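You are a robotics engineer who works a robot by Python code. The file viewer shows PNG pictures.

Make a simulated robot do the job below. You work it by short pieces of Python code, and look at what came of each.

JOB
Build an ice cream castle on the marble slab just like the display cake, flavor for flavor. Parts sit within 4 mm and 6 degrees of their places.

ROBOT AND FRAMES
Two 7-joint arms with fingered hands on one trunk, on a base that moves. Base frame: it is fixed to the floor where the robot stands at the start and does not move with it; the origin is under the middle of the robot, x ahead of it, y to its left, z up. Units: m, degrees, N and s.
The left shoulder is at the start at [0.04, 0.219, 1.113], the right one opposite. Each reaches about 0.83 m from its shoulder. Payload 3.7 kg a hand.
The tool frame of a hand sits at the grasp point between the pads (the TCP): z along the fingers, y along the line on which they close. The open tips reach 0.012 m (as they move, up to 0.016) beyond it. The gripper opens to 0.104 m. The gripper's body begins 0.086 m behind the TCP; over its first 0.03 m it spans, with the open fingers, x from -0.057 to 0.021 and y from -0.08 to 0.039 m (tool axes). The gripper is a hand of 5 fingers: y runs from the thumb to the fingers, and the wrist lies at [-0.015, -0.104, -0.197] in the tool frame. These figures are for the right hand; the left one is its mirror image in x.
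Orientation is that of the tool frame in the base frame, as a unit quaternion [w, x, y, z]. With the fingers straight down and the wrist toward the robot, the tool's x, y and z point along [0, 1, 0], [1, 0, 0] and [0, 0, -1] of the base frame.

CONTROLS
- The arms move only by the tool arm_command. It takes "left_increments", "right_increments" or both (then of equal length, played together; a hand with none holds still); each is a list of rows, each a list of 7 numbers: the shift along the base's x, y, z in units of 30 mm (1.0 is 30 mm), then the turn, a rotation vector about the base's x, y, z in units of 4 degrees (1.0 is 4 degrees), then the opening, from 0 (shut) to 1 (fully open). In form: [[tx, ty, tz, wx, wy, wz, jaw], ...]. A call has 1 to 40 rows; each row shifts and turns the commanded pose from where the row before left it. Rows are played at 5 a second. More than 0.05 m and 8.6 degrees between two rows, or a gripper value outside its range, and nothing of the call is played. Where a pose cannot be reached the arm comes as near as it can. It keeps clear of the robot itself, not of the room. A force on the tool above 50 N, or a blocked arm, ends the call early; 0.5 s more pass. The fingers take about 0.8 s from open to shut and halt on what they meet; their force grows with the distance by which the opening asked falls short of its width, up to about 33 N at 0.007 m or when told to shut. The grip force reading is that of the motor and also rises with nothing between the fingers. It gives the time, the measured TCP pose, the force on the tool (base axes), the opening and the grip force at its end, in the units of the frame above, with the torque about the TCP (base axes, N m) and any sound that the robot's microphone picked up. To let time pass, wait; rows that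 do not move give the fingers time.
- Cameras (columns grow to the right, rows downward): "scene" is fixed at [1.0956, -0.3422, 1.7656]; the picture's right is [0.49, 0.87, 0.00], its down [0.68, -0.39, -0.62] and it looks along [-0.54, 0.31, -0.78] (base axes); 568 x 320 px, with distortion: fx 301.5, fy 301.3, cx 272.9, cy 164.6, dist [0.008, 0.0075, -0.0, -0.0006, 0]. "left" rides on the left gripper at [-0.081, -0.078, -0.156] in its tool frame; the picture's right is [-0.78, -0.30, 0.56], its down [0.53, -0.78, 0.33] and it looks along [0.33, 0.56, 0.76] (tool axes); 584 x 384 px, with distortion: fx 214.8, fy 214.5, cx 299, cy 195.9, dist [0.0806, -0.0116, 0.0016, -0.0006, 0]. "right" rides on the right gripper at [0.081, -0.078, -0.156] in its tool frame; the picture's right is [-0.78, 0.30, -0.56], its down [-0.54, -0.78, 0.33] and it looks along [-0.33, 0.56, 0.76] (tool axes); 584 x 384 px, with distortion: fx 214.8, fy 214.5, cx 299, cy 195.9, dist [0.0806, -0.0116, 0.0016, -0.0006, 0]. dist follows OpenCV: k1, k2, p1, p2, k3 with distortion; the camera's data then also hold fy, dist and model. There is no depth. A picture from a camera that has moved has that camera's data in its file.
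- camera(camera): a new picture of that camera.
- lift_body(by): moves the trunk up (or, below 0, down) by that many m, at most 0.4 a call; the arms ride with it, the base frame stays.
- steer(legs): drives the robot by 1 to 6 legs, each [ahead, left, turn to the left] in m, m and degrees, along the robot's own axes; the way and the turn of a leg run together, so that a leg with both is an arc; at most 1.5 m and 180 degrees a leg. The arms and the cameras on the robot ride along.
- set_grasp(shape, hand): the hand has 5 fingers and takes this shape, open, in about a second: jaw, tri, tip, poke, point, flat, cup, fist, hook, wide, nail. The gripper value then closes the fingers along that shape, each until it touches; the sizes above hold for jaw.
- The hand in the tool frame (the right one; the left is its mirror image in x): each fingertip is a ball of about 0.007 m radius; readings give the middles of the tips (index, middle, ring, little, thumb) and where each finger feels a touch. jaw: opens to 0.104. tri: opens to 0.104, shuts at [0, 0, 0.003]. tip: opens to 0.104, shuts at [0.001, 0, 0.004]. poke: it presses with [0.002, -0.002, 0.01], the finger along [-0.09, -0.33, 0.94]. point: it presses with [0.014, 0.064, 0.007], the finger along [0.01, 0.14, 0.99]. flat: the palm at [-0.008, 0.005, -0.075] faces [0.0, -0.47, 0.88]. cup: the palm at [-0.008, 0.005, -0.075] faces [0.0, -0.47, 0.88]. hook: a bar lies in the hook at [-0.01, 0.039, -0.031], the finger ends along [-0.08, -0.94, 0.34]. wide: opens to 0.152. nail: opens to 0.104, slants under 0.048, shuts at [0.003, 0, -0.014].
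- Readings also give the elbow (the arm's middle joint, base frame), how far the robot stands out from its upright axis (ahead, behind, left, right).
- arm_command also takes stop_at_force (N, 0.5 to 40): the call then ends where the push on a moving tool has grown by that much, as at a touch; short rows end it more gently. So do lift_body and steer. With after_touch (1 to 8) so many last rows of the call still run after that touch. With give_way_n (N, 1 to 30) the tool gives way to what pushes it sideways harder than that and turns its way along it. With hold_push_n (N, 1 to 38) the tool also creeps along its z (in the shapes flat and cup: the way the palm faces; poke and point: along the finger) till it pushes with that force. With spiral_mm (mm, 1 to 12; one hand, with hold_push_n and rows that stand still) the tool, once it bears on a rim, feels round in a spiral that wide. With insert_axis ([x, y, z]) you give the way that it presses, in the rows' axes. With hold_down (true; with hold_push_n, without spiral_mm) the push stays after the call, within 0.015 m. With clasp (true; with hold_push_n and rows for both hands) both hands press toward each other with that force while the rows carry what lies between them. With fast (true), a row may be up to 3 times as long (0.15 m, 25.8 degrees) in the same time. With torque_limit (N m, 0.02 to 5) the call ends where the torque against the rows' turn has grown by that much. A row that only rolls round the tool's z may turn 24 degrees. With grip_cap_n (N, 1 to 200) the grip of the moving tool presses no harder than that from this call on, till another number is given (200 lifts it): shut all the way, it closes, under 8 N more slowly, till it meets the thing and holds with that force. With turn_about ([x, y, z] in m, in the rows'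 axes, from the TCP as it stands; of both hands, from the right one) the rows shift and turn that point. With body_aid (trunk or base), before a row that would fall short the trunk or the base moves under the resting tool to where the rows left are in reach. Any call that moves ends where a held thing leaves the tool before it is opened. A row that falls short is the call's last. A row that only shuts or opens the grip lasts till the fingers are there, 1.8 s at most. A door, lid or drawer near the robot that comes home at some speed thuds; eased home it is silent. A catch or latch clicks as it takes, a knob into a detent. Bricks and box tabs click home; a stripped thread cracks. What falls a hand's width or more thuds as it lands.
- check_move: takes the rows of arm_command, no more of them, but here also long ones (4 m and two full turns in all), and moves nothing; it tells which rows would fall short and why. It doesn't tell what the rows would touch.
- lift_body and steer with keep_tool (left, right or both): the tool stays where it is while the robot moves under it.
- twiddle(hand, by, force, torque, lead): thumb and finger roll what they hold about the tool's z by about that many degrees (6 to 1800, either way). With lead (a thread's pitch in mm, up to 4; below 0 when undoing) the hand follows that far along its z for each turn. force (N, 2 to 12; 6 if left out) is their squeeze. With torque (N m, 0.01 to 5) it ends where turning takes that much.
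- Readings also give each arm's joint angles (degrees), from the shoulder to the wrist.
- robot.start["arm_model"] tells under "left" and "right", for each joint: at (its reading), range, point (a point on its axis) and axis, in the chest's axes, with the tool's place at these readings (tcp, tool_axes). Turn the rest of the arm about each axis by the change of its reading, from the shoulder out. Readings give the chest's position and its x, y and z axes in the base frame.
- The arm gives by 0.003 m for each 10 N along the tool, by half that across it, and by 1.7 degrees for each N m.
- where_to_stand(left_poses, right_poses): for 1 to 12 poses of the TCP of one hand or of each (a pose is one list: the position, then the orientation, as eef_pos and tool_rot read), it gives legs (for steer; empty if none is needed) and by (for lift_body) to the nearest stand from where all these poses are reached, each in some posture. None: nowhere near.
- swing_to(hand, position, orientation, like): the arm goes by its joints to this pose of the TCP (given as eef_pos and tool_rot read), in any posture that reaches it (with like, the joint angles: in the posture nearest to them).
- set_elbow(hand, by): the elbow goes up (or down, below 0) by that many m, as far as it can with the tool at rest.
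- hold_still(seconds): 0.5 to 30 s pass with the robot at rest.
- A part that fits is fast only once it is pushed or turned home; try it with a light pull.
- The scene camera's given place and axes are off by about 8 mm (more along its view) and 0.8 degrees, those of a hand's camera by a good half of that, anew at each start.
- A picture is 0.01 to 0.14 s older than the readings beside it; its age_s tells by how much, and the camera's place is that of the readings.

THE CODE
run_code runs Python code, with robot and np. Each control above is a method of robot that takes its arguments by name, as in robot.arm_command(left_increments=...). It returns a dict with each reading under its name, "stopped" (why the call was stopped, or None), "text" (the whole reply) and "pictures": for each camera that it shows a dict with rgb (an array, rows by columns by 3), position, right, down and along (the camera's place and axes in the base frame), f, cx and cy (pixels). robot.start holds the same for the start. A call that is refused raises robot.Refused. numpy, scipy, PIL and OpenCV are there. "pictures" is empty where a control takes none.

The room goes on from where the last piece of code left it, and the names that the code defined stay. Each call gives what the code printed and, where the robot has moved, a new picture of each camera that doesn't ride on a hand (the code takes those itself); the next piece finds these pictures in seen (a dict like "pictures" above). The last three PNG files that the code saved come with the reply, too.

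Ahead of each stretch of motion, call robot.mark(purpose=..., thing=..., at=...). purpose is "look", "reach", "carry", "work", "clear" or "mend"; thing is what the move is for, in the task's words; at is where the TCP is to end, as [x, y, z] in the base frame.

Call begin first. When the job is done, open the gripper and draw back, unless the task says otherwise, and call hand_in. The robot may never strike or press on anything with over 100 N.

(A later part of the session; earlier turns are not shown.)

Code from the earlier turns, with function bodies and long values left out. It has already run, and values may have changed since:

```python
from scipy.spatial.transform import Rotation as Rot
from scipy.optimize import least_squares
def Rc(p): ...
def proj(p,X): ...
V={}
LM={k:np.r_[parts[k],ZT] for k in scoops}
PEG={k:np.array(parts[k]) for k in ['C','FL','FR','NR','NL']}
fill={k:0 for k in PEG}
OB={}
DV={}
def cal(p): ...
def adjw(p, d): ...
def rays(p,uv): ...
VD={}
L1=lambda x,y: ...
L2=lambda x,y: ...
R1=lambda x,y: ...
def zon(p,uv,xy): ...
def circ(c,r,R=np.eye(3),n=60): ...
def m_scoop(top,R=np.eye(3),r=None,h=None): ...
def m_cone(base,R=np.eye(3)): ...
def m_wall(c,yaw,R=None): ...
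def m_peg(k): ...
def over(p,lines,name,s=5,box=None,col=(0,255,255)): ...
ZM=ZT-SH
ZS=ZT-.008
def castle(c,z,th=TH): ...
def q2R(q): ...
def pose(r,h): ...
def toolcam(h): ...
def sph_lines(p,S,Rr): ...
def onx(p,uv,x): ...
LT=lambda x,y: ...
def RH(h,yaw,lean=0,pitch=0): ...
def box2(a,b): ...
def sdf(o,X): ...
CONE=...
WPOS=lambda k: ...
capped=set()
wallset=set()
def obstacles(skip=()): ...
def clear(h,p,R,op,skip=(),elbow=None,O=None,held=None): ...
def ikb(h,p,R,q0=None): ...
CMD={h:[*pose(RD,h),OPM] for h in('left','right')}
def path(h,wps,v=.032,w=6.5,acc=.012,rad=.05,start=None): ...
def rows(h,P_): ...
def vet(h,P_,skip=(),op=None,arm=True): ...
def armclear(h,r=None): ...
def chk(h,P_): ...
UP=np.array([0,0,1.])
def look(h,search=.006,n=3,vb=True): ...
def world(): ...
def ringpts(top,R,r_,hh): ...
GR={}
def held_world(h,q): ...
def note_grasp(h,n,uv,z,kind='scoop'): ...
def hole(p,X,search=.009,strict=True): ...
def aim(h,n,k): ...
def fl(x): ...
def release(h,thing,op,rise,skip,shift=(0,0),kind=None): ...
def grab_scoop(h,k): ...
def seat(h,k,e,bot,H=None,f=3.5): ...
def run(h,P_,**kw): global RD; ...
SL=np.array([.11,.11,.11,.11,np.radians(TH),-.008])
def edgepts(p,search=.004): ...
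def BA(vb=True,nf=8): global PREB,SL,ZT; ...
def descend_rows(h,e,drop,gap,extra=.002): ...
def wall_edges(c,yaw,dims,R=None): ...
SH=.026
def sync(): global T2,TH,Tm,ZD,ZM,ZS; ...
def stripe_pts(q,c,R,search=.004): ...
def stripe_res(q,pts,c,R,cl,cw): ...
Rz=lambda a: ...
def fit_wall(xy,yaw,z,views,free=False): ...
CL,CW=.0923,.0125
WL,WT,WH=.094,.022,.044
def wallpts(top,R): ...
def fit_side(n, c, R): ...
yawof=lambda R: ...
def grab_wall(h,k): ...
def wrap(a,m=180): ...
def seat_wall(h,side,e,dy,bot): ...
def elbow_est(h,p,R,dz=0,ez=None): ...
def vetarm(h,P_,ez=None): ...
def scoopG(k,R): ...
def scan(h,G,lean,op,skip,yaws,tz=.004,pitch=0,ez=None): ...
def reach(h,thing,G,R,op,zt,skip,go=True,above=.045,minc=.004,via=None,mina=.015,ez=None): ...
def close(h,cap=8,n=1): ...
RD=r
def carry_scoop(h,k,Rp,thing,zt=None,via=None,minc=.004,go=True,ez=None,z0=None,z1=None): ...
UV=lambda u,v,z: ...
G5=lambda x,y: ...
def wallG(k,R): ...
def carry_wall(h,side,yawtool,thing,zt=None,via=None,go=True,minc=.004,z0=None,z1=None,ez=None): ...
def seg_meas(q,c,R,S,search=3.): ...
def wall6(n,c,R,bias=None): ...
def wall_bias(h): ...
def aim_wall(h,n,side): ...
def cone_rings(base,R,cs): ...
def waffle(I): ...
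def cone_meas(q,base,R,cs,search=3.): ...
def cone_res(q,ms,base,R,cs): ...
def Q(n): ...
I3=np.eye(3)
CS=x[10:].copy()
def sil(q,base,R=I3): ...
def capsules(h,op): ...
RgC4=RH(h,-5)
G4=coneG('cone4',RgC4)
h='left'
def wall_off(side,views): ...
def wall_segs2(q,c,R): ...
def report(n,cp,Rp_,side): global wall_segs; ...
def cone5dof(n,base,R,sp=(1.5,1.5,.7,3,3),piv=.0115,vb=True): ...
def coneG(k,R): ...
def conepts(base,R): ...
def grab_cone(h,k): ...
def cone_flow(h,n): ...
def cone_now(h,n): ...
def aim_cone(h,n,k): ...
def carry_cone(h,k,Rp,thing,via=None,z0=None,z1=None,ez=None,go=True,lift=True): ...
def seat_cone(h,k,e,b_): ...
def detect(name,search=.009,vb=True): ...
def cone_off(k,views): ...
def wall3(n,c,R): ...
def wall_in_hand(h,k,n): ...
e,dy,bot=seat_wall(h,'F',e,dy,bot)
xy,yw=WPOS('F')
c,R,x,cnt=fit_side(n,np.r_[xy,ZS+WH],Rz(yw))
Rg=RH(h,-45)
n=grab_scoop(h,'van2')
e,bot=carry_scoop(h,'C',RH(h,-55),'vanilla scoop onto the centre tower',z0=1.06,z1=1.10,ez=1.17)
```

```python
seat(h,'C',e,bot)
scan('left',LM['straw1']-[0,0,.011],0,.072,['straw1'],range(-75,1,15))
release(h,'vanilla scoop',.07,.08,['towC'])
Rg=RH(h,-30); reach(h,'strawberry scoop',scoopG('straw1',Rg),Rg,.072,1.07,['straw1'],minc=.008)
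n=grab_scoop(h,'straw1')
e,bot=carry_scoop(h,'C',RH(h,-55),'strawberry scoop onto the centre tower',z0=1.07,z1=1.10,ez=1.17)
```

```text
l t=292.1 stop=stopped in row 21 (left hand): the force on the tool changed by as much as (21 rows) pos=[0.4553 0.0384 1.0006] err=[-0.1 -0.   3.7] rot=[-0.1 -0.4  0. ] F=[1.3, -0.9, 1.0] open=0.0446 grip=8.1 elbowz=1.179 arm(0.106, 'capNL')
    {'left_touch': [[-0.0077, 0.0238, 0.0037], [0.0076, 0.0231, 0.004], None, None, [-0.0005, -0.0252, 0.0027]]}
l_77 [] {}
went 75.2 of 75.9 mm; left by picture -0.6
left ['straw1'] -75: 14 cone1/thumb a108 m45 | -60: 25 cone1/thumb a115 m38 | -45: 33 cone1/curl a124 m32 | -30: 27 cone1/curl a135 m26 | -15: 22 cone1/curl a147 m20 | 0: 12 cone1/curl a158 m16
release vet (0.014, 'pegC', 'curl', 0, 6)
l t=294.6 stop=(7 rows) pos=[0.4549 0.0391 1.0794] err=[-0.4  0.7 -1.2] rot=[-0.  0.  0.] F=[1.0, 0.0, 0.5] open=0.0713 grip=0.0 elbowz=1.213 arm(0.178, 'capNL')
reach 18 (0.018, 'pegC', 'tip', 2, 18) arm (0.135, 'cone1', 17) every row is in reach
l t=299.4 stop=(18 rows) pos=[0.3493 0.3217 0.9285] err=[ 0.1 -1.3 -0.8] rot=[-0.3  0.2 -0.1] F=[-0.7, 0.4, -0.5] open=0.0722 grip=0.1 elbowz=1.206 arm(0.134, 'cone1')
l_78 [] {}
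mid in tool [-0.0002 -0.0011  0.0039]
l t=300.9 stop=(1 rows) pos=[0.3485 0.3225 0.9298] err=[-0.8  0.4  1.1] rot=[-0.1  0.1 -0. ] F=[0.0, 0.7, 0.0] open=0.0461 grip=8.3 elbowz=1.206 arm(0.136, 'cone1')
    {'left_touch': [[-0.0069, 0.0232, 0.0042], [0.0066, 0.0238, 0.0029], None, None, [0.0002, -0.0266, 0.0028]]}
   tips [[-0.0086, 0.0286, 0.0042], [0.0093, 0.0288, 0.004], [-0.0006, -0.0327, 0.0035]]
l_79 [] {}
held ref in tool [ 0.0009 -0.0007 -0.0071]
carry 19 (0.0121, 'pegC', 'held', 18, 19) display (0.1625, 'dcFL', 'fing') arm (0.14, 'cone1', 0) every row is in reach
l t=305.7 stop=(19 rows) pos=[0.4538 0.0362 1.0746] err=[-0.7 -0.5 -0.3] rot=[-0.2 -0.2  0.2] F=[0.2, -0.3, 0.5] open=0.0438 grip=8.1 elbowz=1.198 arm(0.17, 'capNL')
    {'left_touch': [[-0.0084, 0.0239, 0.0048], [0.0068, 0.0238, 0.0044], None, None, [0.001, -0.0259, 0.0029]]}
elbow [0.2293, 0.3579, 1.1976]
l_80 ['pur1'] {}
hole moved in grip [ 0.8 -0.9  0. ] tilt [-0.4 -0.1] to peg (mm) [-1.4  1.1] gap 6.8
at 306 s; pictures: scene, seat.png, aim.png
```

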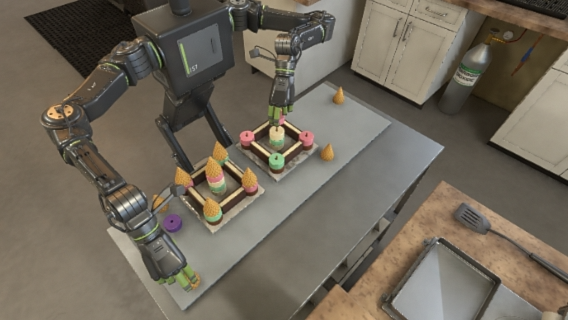

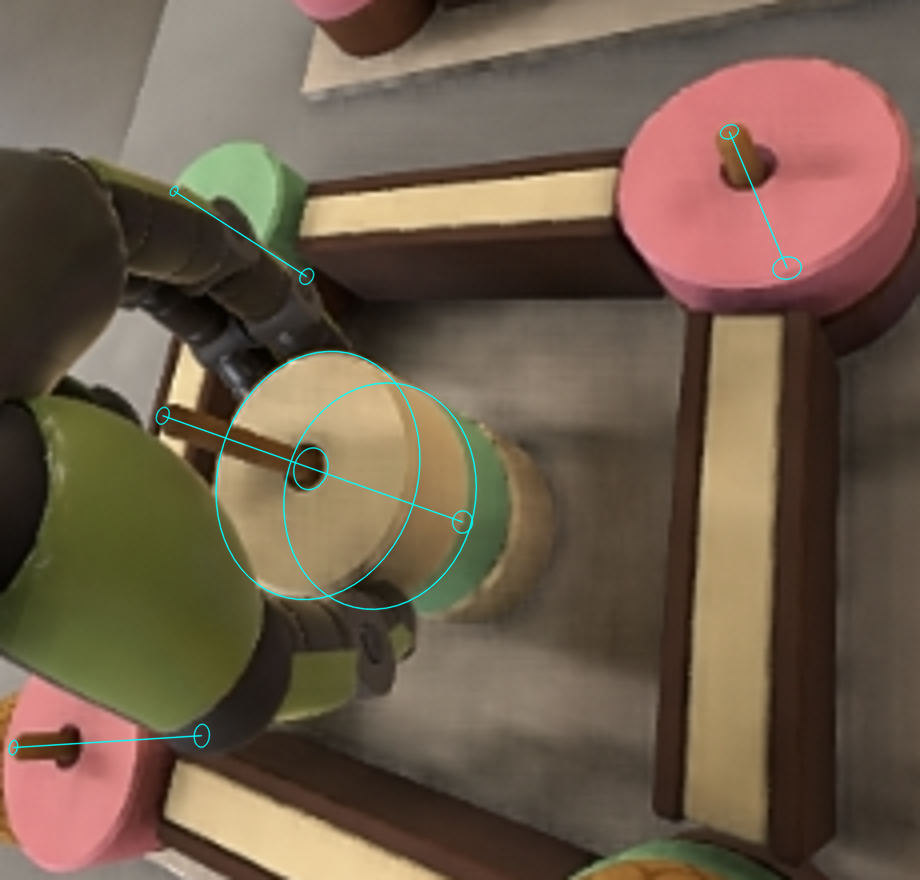

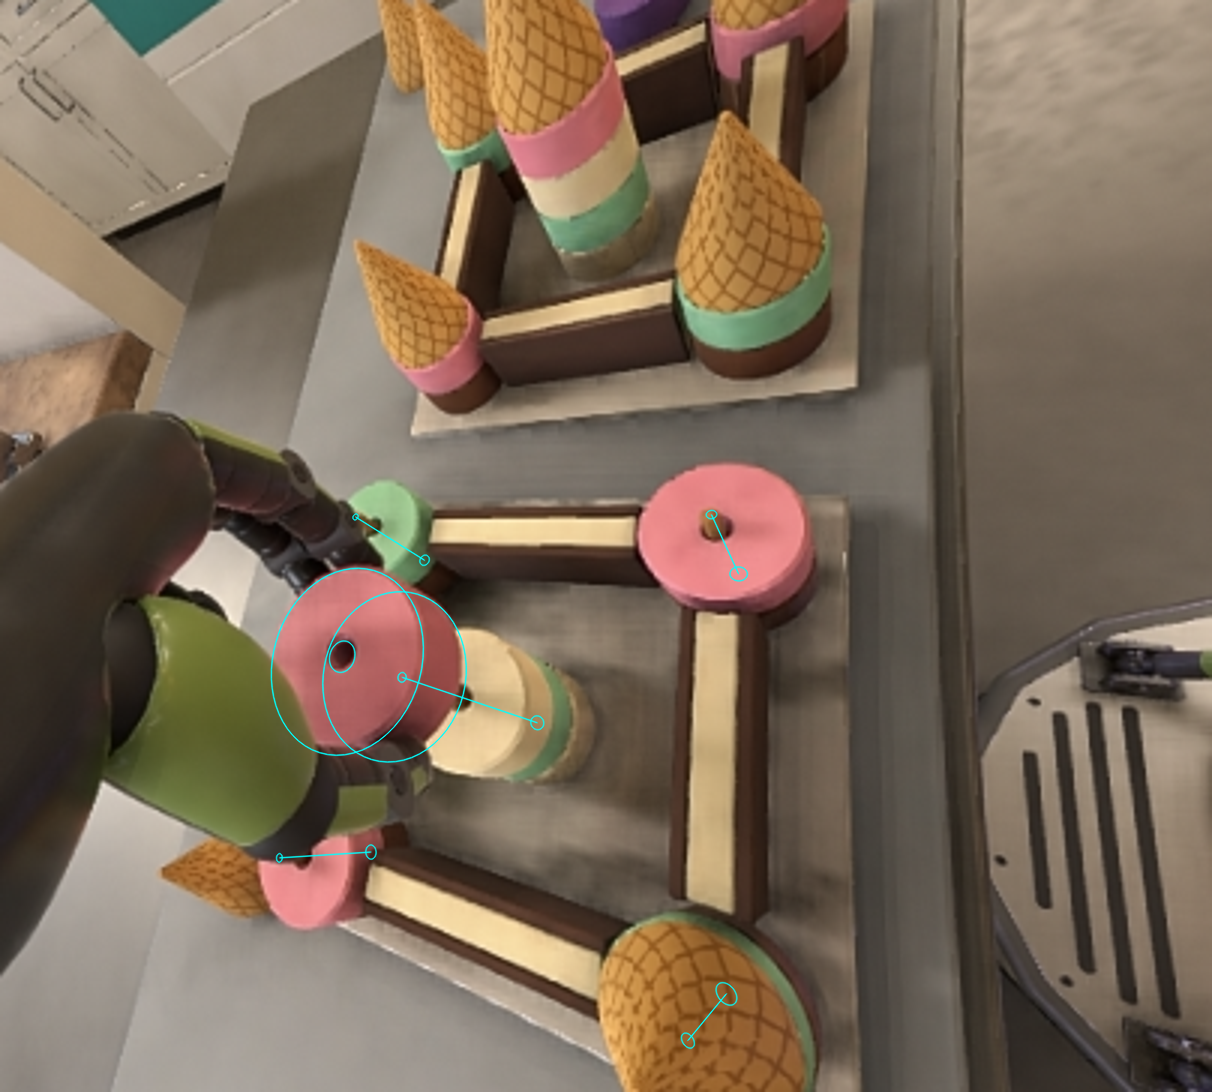

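```python
names_=lambda a,b_:[n_ for n_ in DV if '_' in n_ and a<=int(n_.split('_')[1])<=b_]
PW={}
for sd_,a in(('L',22),('R',54),('N',62),('F',73)):
    xy,yw=WPOS(sd_); x,cnt,rms=fit_wall(xy,yw,ZS+WH,[n_ for n_ in names_(a,99) if np.linalg.norm(DV[n_]['position'][:2]-xy)<.25]); PW[sd_]=(x[:2]-xy,x[2]-yw,x[3]-ZS)
    print(sd_,(Rz(yw)[:2,:2].T@(x[:2]-xy)*1000).round(1),round(x[2]-yw,1),round(x[3]-ZS,4),cnt,rms)
def relocal(n):
    p=V[n]; q0=cal(p); o=OB[n]; W=[]
    for sd_,(dxy,dyw,hz) in PW.items():
        xy,yw=WPOS(sd_); c=np.r_[xy+dxy,ZS+hz]; R=Rz(yw+dyw); pts=[a for a in stripe_pts(Q(n),c,R,.003) if a[0]<2]
        if len(pts)>=8: W.append((c,R,pts))
    def f(d):
        q=adjw(q0,d); R=Rc(q); r=[d/np.array([.0008]*3+[.002]*3)]
        for k,v in o['h'].items(): r.append((proj(q,LM[k])[0]-v[0])/.25)
        for k,v in o['p'].items():
            dcam=rays(p,[a[0] for a in v]); dd=dcam@R.T; e=PEG[k]-q['position'][:2]; hn=np.hypot(dd[:,0],dd[:,1])
            r.append((dd[:,0]*e[1]-dd[:,1]*e[0])/hn/(np.linalg.norm(e)/hn*dcam[:,2])*q['f']/(.25*np.sqrt(max(len(dd)/2,1))))
        for i,uv in o['e']:
            dd=rays(p,uv)@R.T; tt=(ZS-q['position'][2])/dd[:,2]; X=q['position'][:2]+dd[:,:2]*tt[:,None]; a=SL[4]+i*np.pi/2
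            r.append(((X-PEG['C'])@[np.cos(a),np.sin(a)]-SL[i])/((.0003+.0012*tt)*np.sqrt(len(dd)/2)))
        for c,Rw,pts in W: r.append(stripe_res(q,pts,c,Rw,CL,CW)/np.sqrt(len(pts)/3))
        return np.concatenate(r)
    so=least_squares(f,VD[n],loss='cauchy',f_scale=1.5,x_scale=.001); q=adjw(q0,so.x)
    print('relocal',len(W),'walls, shift',((q['position']-DV[n]['position'])*1000).round(1),'rms',np.sqrt(np.mean(so.fun**2)).round(2)); DV[n]=q
n='l_80'; relocal(n); e,bot,X,M=aim(h,n,'C')
seat(h,'C',e,bot)
```

```text
L [-0.5  1.3] 0.5 0.0441 [328 351  56  24] 0.9
R [ 0.1 -1.9] 0.4 0.0442 [249 248  42  17] 0.71
N [-0.9  0.7] 0.6 0.0441 [113 114  18  21] 0.93
F [ 0.  -0.6] 0.7 0.0439 [20 21  0  0] 0.63
relocal 3 walls, shift [-0.4  0.2 -0.1] rms 0.2
hole moved in grip [ 0.8 -0.9  0. ] tilt [-0.4 -0.1] to peg (mm) [-0.9  0.9] gap 6.7
l t=309.4 stop=stopped in row 15 (left hand): the force on the tool changed by as much as (15 rows) pos=[0.4536 0.037  1.026 ] err=[ 0.5 -0.3  4. ] rot=[-0.  -0.1  0.1] F=[1.4, 0.3, 0.5] open=0.0436 grip=8.2 elbowz=1.175 arm(0.129, 'capNL')
    {'left_touch': [[-0.007, 0.0248, 0.0034], [0.0083, 0.0238, 0.0042], None, None, [0.0002, -0.0263, 0.0038]]}
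l_81 [] {}
went 48.7 of 49.7 mm; left by picture 0.5
at 309 s; pictures: scene, seat.png
```

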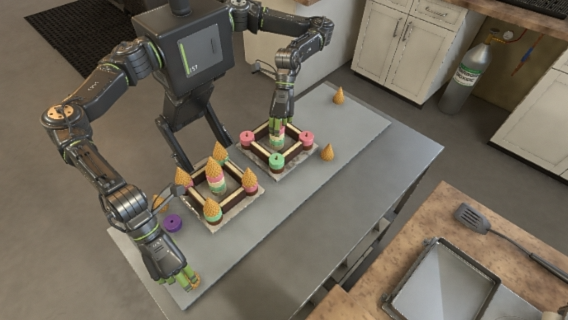

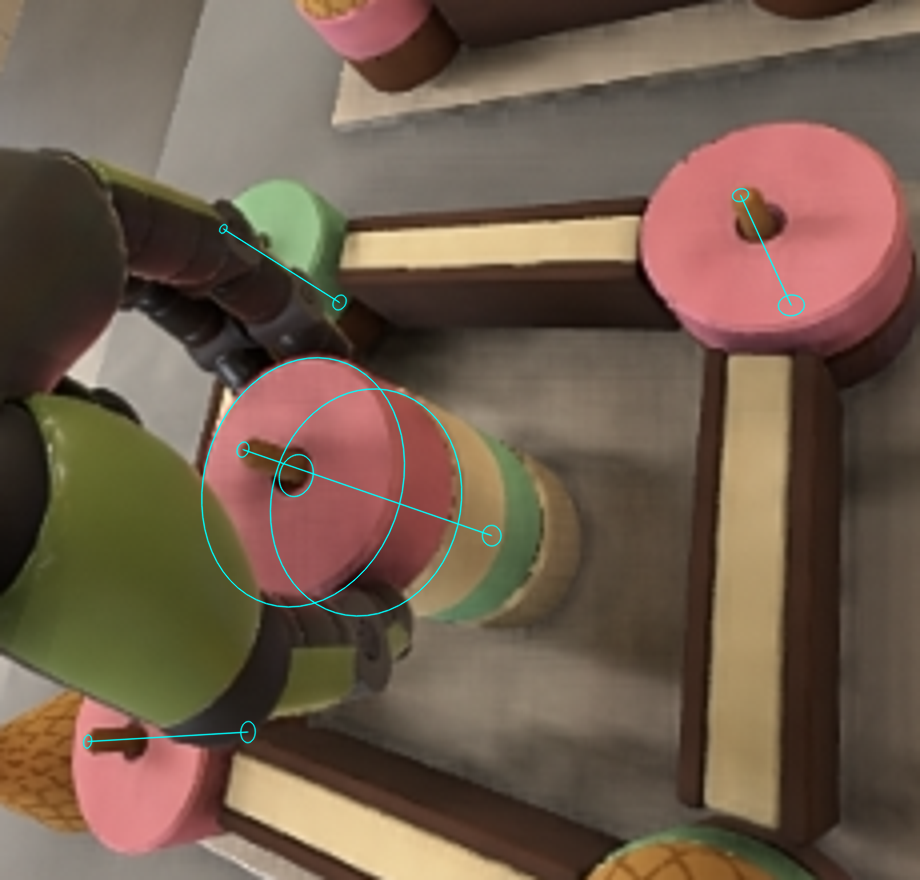

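```python
scan('left',np.r_[CONE['cone3'],ZM+.012],0,.068,['cone3'],range(-105,16,15),ez=1.15)
scan('left',np.r_[PEG['FL'],ZS+2*SH+.012],0,.066,['pegFL','towFL'],range(-105,16,15),ez=1.15)
scan('left',np.r_[CONE['cone1'],ZM+.012],0,.068,['cone1'],range(-60,16,15),ez=1.15)
scan('right',np.r_[CONE['cone5'],ZM+.012],0,.068,['cone5'],range(-45,91,15),ez=1.2)
scan('right',np.r_[PEG['NR'],ZS+2*SH+.012],0,.066,['pegNR','towNR'],range(0,91,15),ez=1.2)
scan('right',np.r_[PEG['FR'],ZS+2*SH+.012],0,.066,['pegFR','towFR'],range(0,91,15),ez=1.2)
```

```text
left ['cone3'] -105: 22 towFL/fing a122 m24 | -90: 33 towFL/fing a130 m36 | -75: 43 towFL/fing a122 m45 | -60: 43 towFL/thumb a120 m51 | -45: 34 towFL/thumb a123 m56 | -30: 27 towFL/thumb a114 m56 | -15: 19 towFL/thumb a102 m51 | 0: 12 towFL/thumb a93 m45 | 15: 8 towFL/thumb a79 m37
left ['pegFL', 'towFL'] -105: 8 wF/tip a137 m32 | -90: 8 wF/tip a138 m39 | -75: 8 wF/tip a142 m45 | -60: 8 wF/tip a147 m47 | -45: 12 wF/tip a141 m41 | -30: 11 wL/tip a125 m36 | -15: 8 wL/tip a112 m34 | 0: 8 wL/tip a101 m33 | 15: 8 wL/tip a93 m28
left ['cone1'] -60: 231 towFL/fing a133 m45 | -45: 234 towFL/fing a133 m48 | -30: 239 cone3/fing a133 m40 | -15: 219 capNL/cam a133 m34 | 0: 196 capNL/cam a133 m29 | 15: 176 capNL/cam a133 m26
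right ['cone5'] -45: 16 pur1/fing a84 m10 | -30: 7 pur1/fing a102 m10 | -15: 4 pur1/fing a118 m12 | 0: 4 pur1/fing a133 m16 | 15: 5 pur1/fing a133 m21 | 30: 12 pur1/fing a133 m27 | 45: 20 dNR/fing a133 m33 | 60: 13 dNR/fing a133 m39 | 75: 11 dNR/fing a133 m39 | 90: 11 dNR/fing a133 m38
right ['pegNR', 'towNR'] 0: 8 wR/tip a89 m9 | 15: 8 wR/tip a97 m7 | 30: 8 wR/tip a104 m8 | 45: 12 wN/tip a108 m10 | 60: 8 wN/tip a107 m14 | 75: 8 wN/tip a97 m19 | 90: 8 wN/tip a82 m25
right ['pegFR', 'towFR'] 0: 8 wR/tip a67 m35 | 15: 8 wR/tip a66 m38 | 30: 11 wR/tip a61 m40 | 45: 12 wF/tip a54 m43 | 60: 8 wF/tip a49 m49 | 75: 8 wF/tip a46 m49 | 90: 8 wF/tip a44 m44
at 309 s; pictures: none, as the robot has not moved
```

```python
_aimc=aim_cone
def aim_cone(h,n,k): relocal(n); return _aimc(h,n,k)
def coneG(k,R): return np.r_[CONE[k],ZM+.0115]-R[:,2]*.004
release(h,'strawberry scoop',.07,.055,['towC'])
Rg=RH(h,-55); reach(h,'waffle cone',coneG('cone3',Rg),Rg,.068,1.05,[],above=.11,minc=.003,ez=1.14,via=[(UV(.54,-.02,1.075),None,None)])
n=grab_cone(h,'cone3')
GR['busy']='FL'
e,b_,R=carry_cone(h,'FL',RH(h,-45),'waffle cone onto the far-left tower',z0=1.04,z1=1.045,ez=1.15)
```

```text
release vet (0.0165, 'pegC', 'curl', 0, 5)
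l t=311.8 stop=(6 rows) pos=[0.4548 0.0372 1.0781] err=[ 1.2  0.2 -2.9] rot=[-0.  0.  0.] F=[0.6, 0.2, -0.1] open=0.0733 grip=0.1 elbowz=1.197 arm(0.173, 'capNL')
reach 14 (0.0042, 'cone3', 'curl', 13, 14) arm (0.115, 'cone1', 13) every row is in reach
l t=315.0 stop=(14 rows) pos=[0.577  0.1812 0.9239] err=[-1.4  2.6 -1.9] rot=[ 0.2  0.1 -0.1] F=[0.0, 0.7, -0.5] open=0.0714 grip=0.1 elbowz=1.128 arm(0.114, 'cone1')
l_82 [] {}
cone fit [-0.3 -0.8  1.   0.   0. ] +- [0.5 0.1 0.7 0.1 0.1] 31 rms 0.87
band in tool [-0.0016  0.0022  0.0011]
l t=316.7 stop=(1 rows) pos=[0.5775 0.1809 0.9241] err=[ 0.1  0.5 -0.4] rot=[ 0.1  0.  -0. ] F=[0.2, 0.3, -0.5] open=0.0398 grip=8.1 elbowz=1.128 arm(0.114, 'cone1')
    {'left_touch': [[-0.0077, 0.0196, 0.004], [0.0063, 0.0201, 0.0038], None, None, [-0.0022, -0.0241, 0.0026]]}
   tips [[-0.0088, 0.0252, 0.004], [0.0095, 0.0248, 0.004], [0.0002, -0.0303, 0.0028]]
l_83 [] {}
cone fit [ 0.6  0.3  0.  -0.2  0. ] +- [0.7 0.2 0.3 0.5 1. ] 14 rms 1.52
held ref in tool [-0.0012  0.0006  0.014 ]
carry 12 (0.0114, 'pegFL', 'held', 11, 12) cones (0.0986, 'capNL', 'thumb') arm (0.121, 'cone1', 0) every row is in reach
l t=319.5 stop=(12 rows) pos=[0.5089 0.1306 1.0191] err=[ 0.8 -0.2  1.1] rot=[-0.3  0.2 -0.1] F=[-0.6, 0.3, 0.4] open=0.0394 grip=8.3 elbowz=1.173 arm(0.161, 'capNL')
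    {'left_touch': [[-0.0081, 0.0193, 0.0039], [0.0059, 0.02, 0.0027], None, None, [-0.0024, -0.0247, 0.0021]]}
l_84 [] {}
relocal 4 walls, shift [ 0.8  0.4 -0.4] rms 0.19
texture shift px (low..high) [[0.4, -0.9], [0.4, -1.1], [0.7, -1.2], [0.8, -1.3]]
cone fit [-0.7 -0.8  0.6 -0.5 -1. ] +- [0.5 0.2 1.  0.4 2.9] 36 rms 0.91
cone tilt [-0.8  1.1]
to peg mm [-0.2  0.6] gap 7.5 above scoop 24.5
at 320 s; pictures: scene, grab.png, aim.png
```

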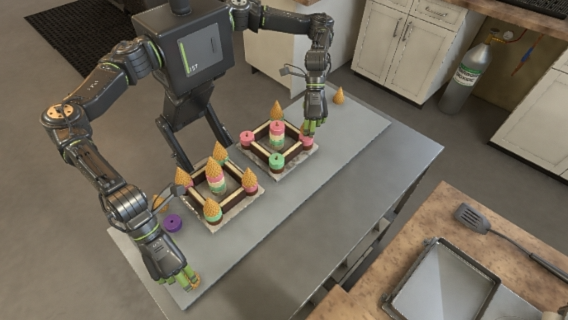

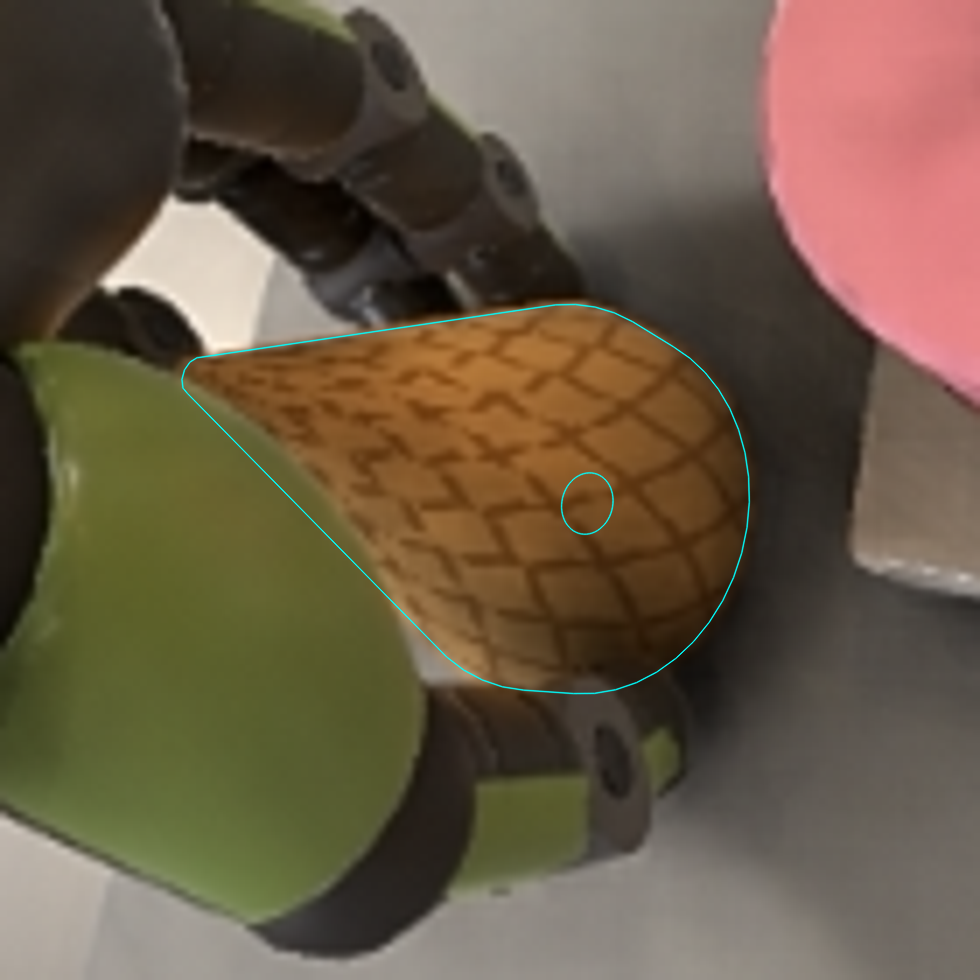

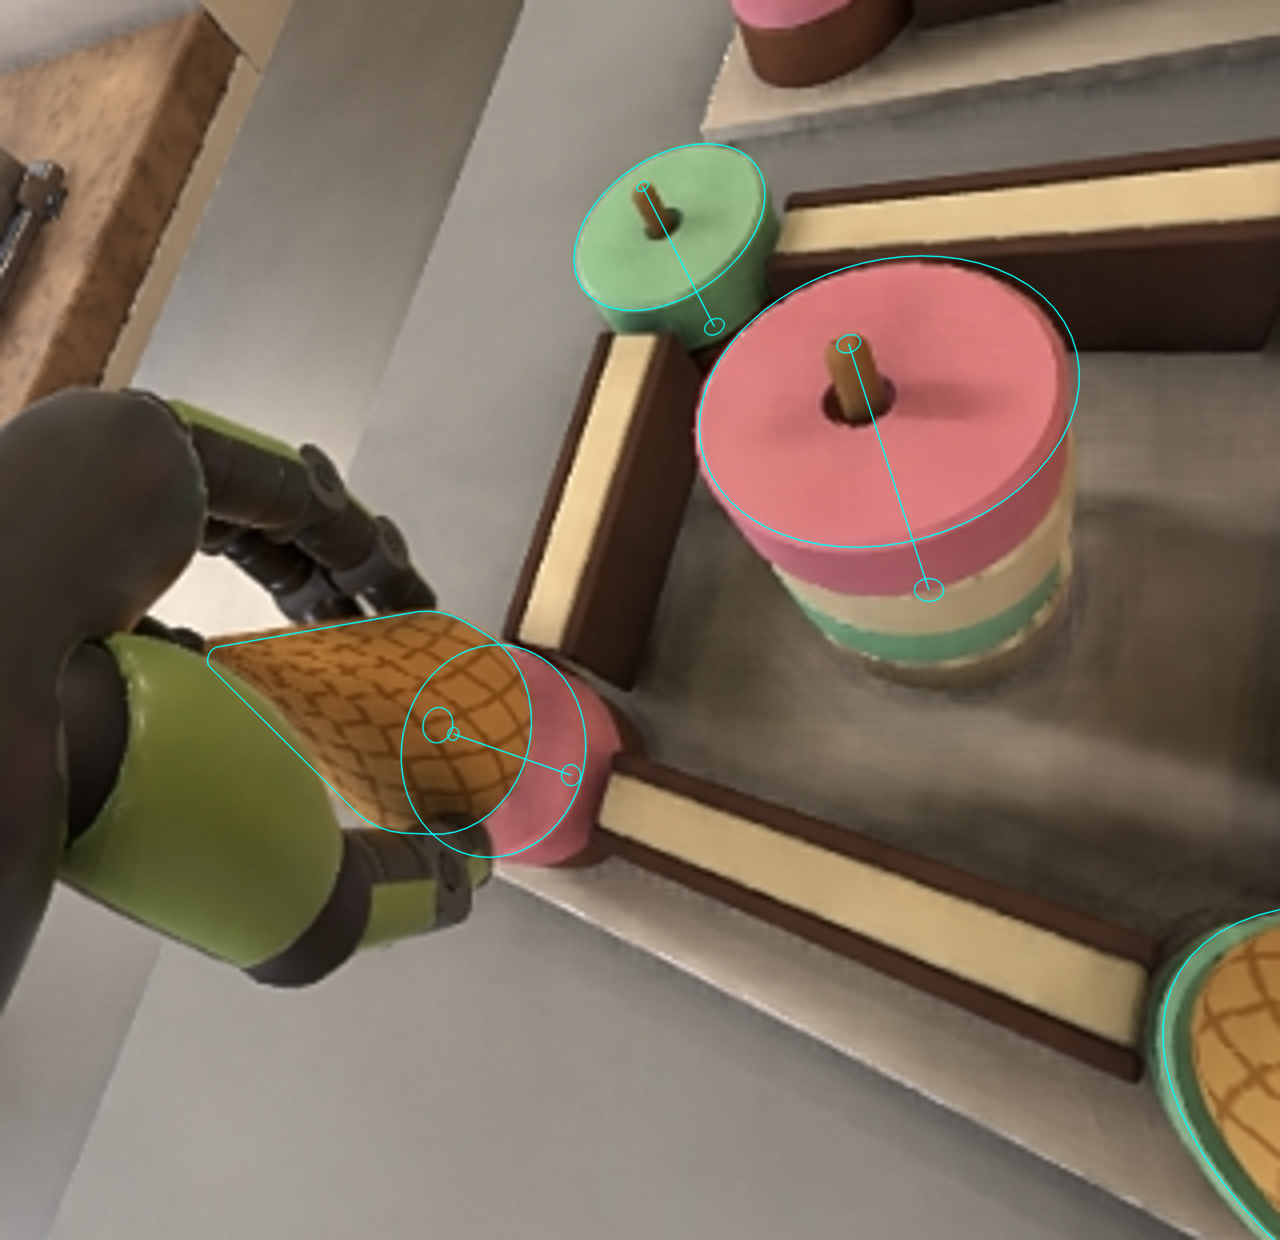

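```python
e,b_,R=seat_cone(h,'FL',e,b_)
assert abs(b_[2]-ZS-fill['FL'])<.003
capped.add('FL'); release(h,'waffle cone',.066,.08,['towFL'])
n=look(h); BA(False); sync(); relocal(n); cone_off('FL',[n])
RgC1=RH(h,-35); G1=coneG('cone1',RgC1); Hv=G1+UP*.095
P_=path(h,[(Hv+UP*.055,RgC1,.068),(Hv,None,None)],v=.032,acc=.008,rad=.06)
c=vet(h,P_); a=vetarm(h,P_,1.15); ck=chk(h,P_).split('\n')[0]; print(len(P_),c,a,ck); assert c[0]>.012 and a[0]>.015 and ck.startswith('every')
robot.mark(purpose='reach',thing='waffle cone',at=fl(G1)); run(h,P_); n=look(h)
h='right'; CMD[h][0]=(CMD[h][0]+pose(RD,h)[0])/2
G4=coneG('cone4',RgC4); P_=path(h,[(G4,RgC4,.068)],v=.022,acc=.008); print(vet(h,P_,['mat']))
robot.mark(purpose='reach',thing='waffle cone',at=fl(G4)); run(h,P_)
n=grab_cone(h,'cone4')
```

```text
l t=322.0 stop=(10 rows) pos=[0.5074 0.1292 0.9944] err=[-1.1 -2.1  2.1] rot=[-0.1 -0.1 -0.2] F=[0.6, -0.1, 2.0] open=0.0394 grip=8.1 elbowz=1.161 arm(0.142, 'capNL')
    {'left_touch': [[-0.0083, 0.0189, 0.0042], [0.0058, 0.0199, 0.0028], None, None, [-0.002, -0.0248, 0.0029]]}
l_85 [] {}
went 24.4 of 24.5
relocal 4 walls, shift [-0.4 -0.3 -0.7] rms 0.22
texture shift px (low..high) [[0.1, -1.1], [0.1, -1.2], [0.2, -1.3], [0.3, -1.5]]
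cone fit [-1.  -1.   1.5 -0.6  1.8] +- [0.6 0.3 1.2 2.6 3.6] 31 rms 0.98
cone tilt [1.9 1.1]
to peg mm [0.9 0.3] gap -17.0 above scoop -0.0
release vet (0.0053, 'capFL', 'curl', 0, 6)
l t=324.7 stop=(7 rows) pos=[0.5085 0.1294 1.0723] err=[ 0.4 -1.  -0.8] rot=[ 0.   0.  -0.1] F=[0.8, -0.8, -0.4] open=0.0678 grip=0.1 elbowz=1.198 arm(0.198, 'capFL')
l_86 [] {}
relocal 4 walls, shift [ 0.3  0.1 -0.2] rms 0.1
FL cone off mm/deg [-2.2 -1.2  2.2  0.7 -0.8] +- [0.5 0.2 1.4 0.2 0.4] [('l_86', 66)]
15 (0.01, 'capFL', 'tip', 2, 15) (0.15, 'cone1', 0) every row is in reach
Traceback (most recent call last):
  File "code79", line 8, in <module>
    c=vet(h,P_); a=vetarm(h,P_,1.15); ck=chk(h,P_).split('\n')[0]; print(len(P_),c,a,ck); assert c[0]>.012 and a[0]>.015 and ck.startswith('every')
                                                                                                 ^^^^^^^^^^^^^^^^^^^^^^^^^^^^^^^^^^^^^^^^^^^^^^^^^^
AssertionError
at 325 s; pictures: scene, aim.png
```

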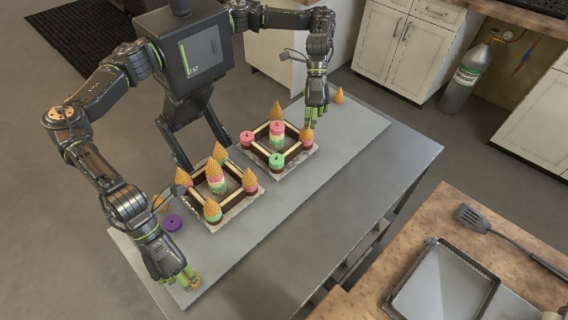

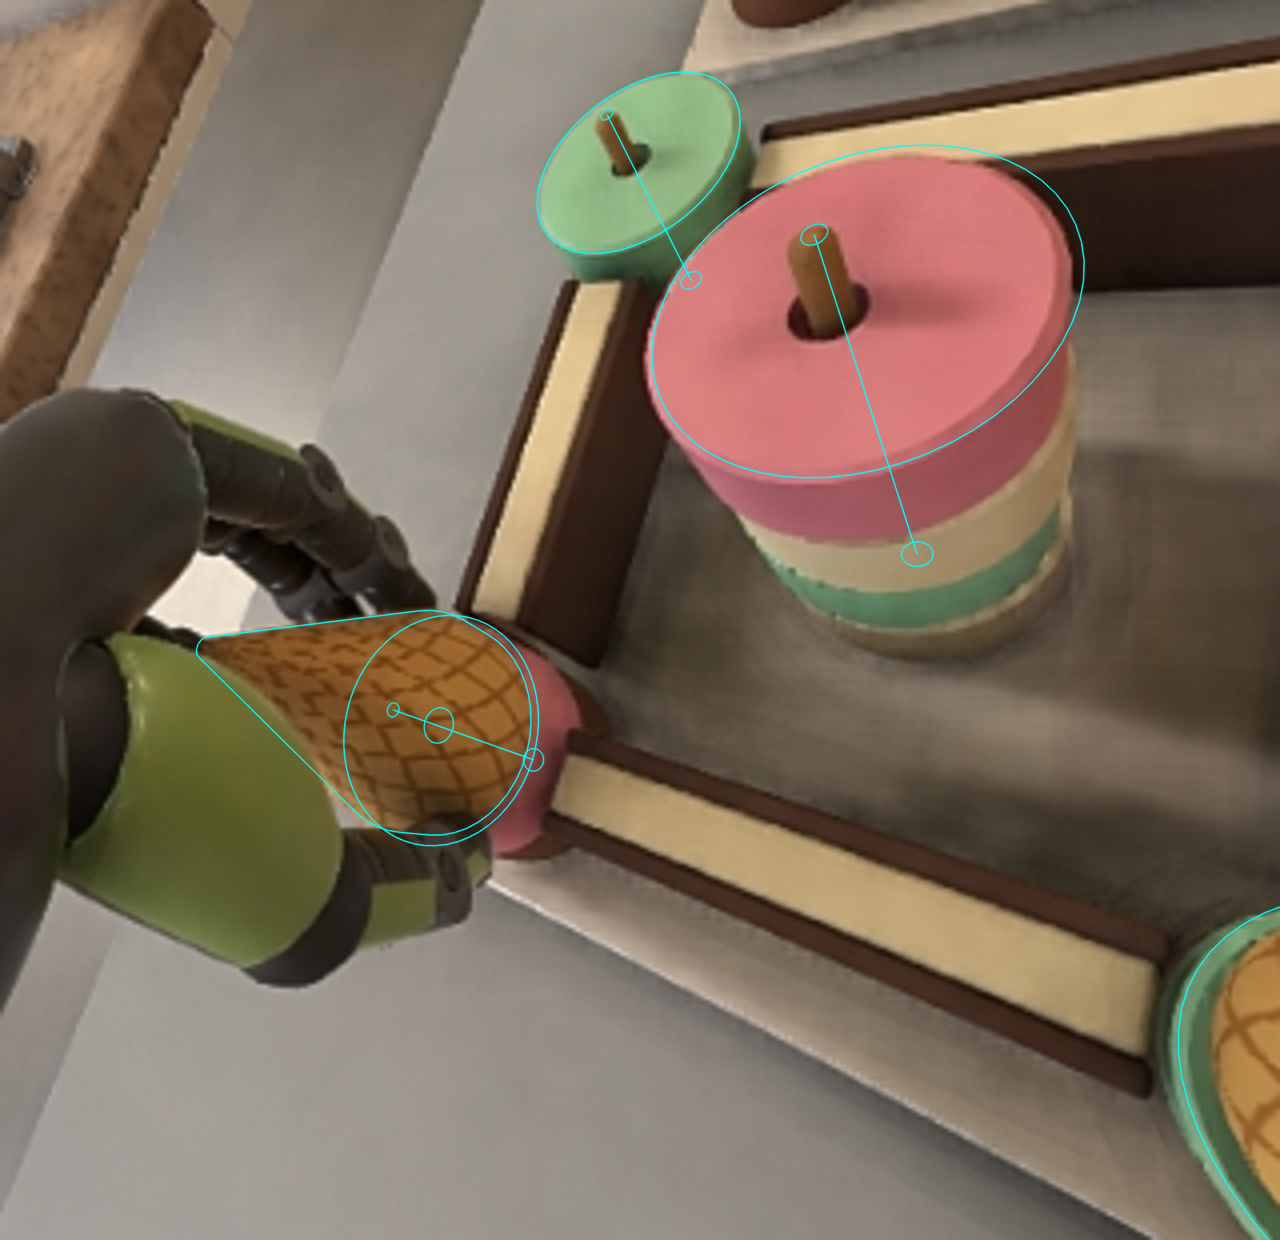

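```python
p=CMD[h][0]; P_=path(h,[(p+(Hv-p)*np.array([.2,.2,0])+UP*.025,None,None),(Hv+UP*.06,RgC1,.068),(Hv,None,None)],v=.032,acc=.008,rad=.06)
c=vet(h,P_); a=vetarm(h,P_,1.15); ck=chk(h,P_).split('\n')[0]; print(len(P_),c,a,ck); assert c[0]>.012 and a[0]>.015 and ck.startswith('every')
robot.mark(purpose='reach',thing='waffle cone',at=fl(G1)); run(h,P_); n=look(h)
h='right'; CMD[h][0]=(CMD[h][0]+pose(RD,h)[0])/2
G4=coneG('cone4',RgC4); P_=path(h,[(G4,RgC4,.068)],v=.022,acc=.008); print(vet(h,P_,['mat']))
robot.mark(purpose='reach',thing='waffle cone',at=fl(G4)); run(h,P_)
n=grab_cone(h,'cone4')
GR['busy']='FR'
carry_cone(h,'FR',RH(h,38),'waffle cone onto the far-right tower',via=[(UV(.63,-.29,1.075),RH(h,22),None)],z0=1.05,z1=1.06,ez=1.18,go=False)
```

```text
15 (0.0199, 'capFL', 'tip', 2, 15) (0.15, 'cone1', 0) every row is in reach
l t=328.6 stop=(15 rows) pos=[0.3509 0.4042 1.0197] err=[-0.3  1.5 -1.1] rot=[0.4 0.2 0. ] F=[0.7, -0.3, 0.7] open=0.0688 grip=0.1 elbowz=1.210 arm(0.215, 'cone1')
l_87 [] {}
(0.0042, 'cone4', 'curl', 6, 7)
r t=330.3 stop=(7 rows) pos=[ 0.7575 -0.4099  0.9267] err=[-0.   0.   0.9] rot=[0.2 0.  0.3] F=[-0.9, 0.6, 0.0] open=0.0691 grip=0.1 elbowz=1.195 arm(0.133, 'cone4')
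r_88 [] {}
cone fit [-2.2 -0.3  3.4  0.  -0. ] +- [0.3 0.2 0.5 0.1 0.1] 51 rms 1.56
band in tool [ 0.     -0.0022  0.0005]
r t=332.2 stop=(1 rows) pos=[ 0.758  -0.4104  0.9266] err=[ 0.5 -0.5  0.4] rot=[ 0.1 -0.2  0.2] F=[-0.7, 0.2, 0.4] open=0.0400 grip=7.5 elbowz=1.195 arm(0.133, 'cone4')
    {'right_touch': [[0.0085, 0.0195, 0.0042], [-0.0075, 0.0206, 0.0033], None, None, [0.0, -0.0241, 0.0031]]}
   tips [[0.0088, 0.0251, 0.0043], [-0.0091, 0.0261, 0.003], [-0.0007, -0.0299, 0.0034]]
r_89 [] {}
cone fit [ 4.5 -0.2  0.  -0.9  0.1] +- [0.2 0.2 0.3 0.4 0.4] 39 rms 1.16
held ref in tool [-0.0009 -0.      0.016 ]
carry 27 (0.0113, 'pegFR', 'held', 26, 27) cones (0.038, 'dcFL', 'tip') arm (0.062, 'dcC', 26) every row is in reach
at 332 s; pictures: scene, grab.png
```

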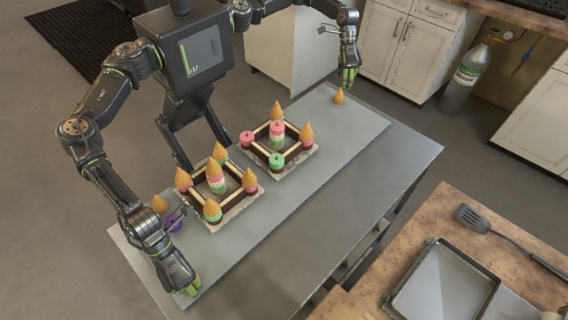

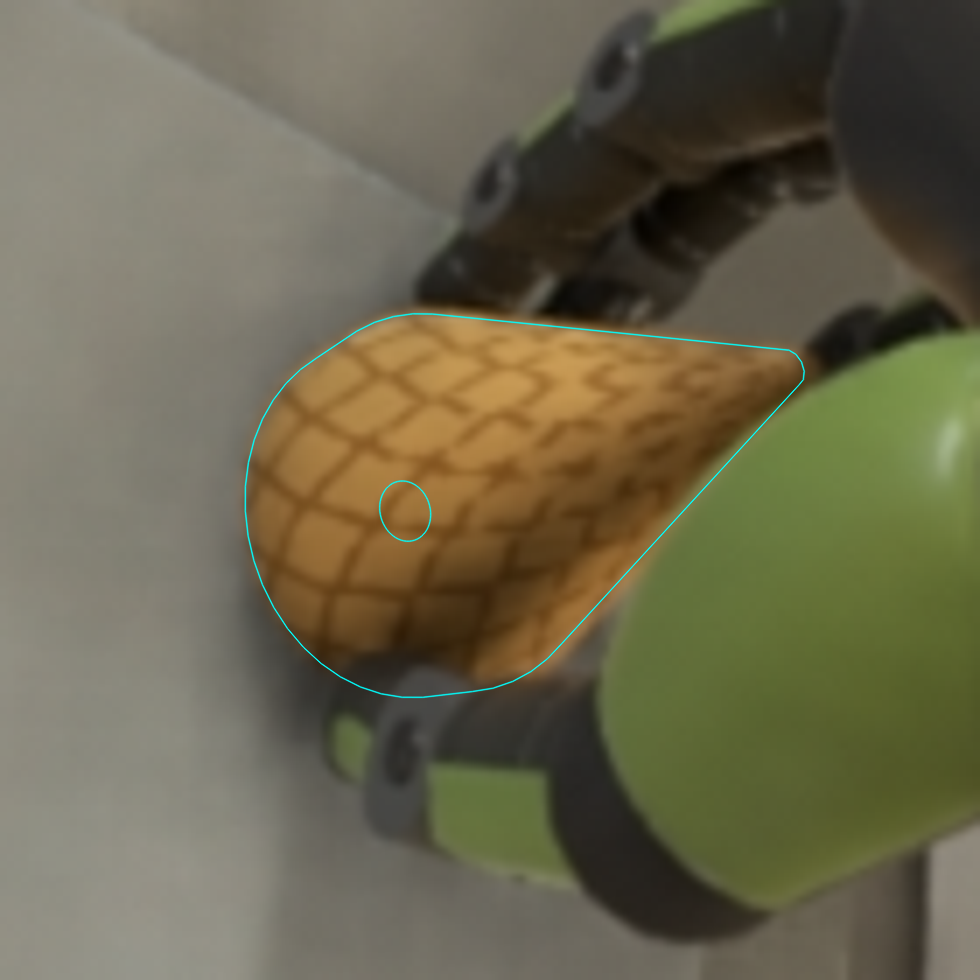

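```python
rob=lambda r_:np.sign(r_)*np.sqrt(np.log1p(r_*r_))
def cone5dof(n,base,R,sp=(1.5,1.5,.7,3,3),piv=.0115,vb=True):
    q=Q(n); x=np.zeros(6)
    def ps(y):
        R2=Rot.from_rotvec([y[3],y[4],0],degrees=True).as_matrix()@R; return base+R[:,2]*piv+y[:3]/1000-R2[:,2]*piv,R2
    for sr in (6,4,3,2):
        ms=cone_meas(q,*ps(x),CS,sr)
        if ms is None: print('no cone edges'); return base,R
        so=least_squares(lambda y:np.r_[rob(cone_res(q,ms,*ps(y),CS)-y[5]/.5)*.7,y/np.r_[sp,.7]],x); x=so.x
    sd=np.sqrt(np.diag(np.linalg.inv(so.jac.T@so.jac)))
    if vb: print('cone fit',x.round(1),'+-',sd.round(1),len(ms[0]),'rms',np.sqrt(np.mean(so.fun**2)).round(2))
    return ps(x)
n=GR[h]['view']; X,_=held_world(h,DV[n]); b2_,R=cone5dof(n,np.r_[X[:2],ZM],I3,(4,4,.1,.3,.3))
note_grasp(h,n,proj(DV[n],b2_)[0],lambda:ZM,'cone'); GR[h]['Rw']=R
e,b_,R=carry_cone(h,'FR',RH(h,38),'waffle cone onto the far-right tower',via=[(UV(.63,-.29,1.075),RH(h,22),None)],z0=1.05,z1=1.06,ez=1.18)
```

```text
cone fit [ 0.3 -0.3  0.  -0.  -0.   0.4] +- [0.3 0.3 0.1 0.3 0.3 0.2] 35 rms 0.5
held ref in tool [-0.0012  0.0002  0.016 ]
carry 27 (0.0112, 'pegFR', 'held', 26, 27) cones (0.0379, 'dcFL', 'tip') arm (0.062, 'dcC', 26) every row is in reach
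r t=338.8 stop=(27 rows) pos=[ 0.5453 -0.0157  1.0193] err=[ 0.4 -0.4 -0.8] rot=[-0.4  0.  -0.2] F=[-0.4, 0.5, -0.8] open=0.0399 grip=5.6 elbowz=1.266 arm(0.098, 'dcC')
    {'right_touch': [[0.0085, 0.0203, 0.0043], [-0.0066, 0.0199, 0.0044], None, None, [0.0008, -0.0241, 0.003]]}
r_90 [] {}
relocal 4 walls, shift [ 0.7  0.7 -0.6] rms 0.17
texture shift px (low..high) [[-0.1, 0.2], [-0.0, 0.2], [0.1, 0.4], [0.4, 0.5]]
cone fit [-0.8 -0.4  0.  -0.1  0.1  0.4] +- [0.4 0.2 0.4 0.3 0.4 0.2] 39 rms 0.34
cone tilt [0.1 0.5]
to peg mm [ 1.5 -0.4] gap 6.1 above scoop 23.1
at 339 s; pictures: scene, aim.png
```

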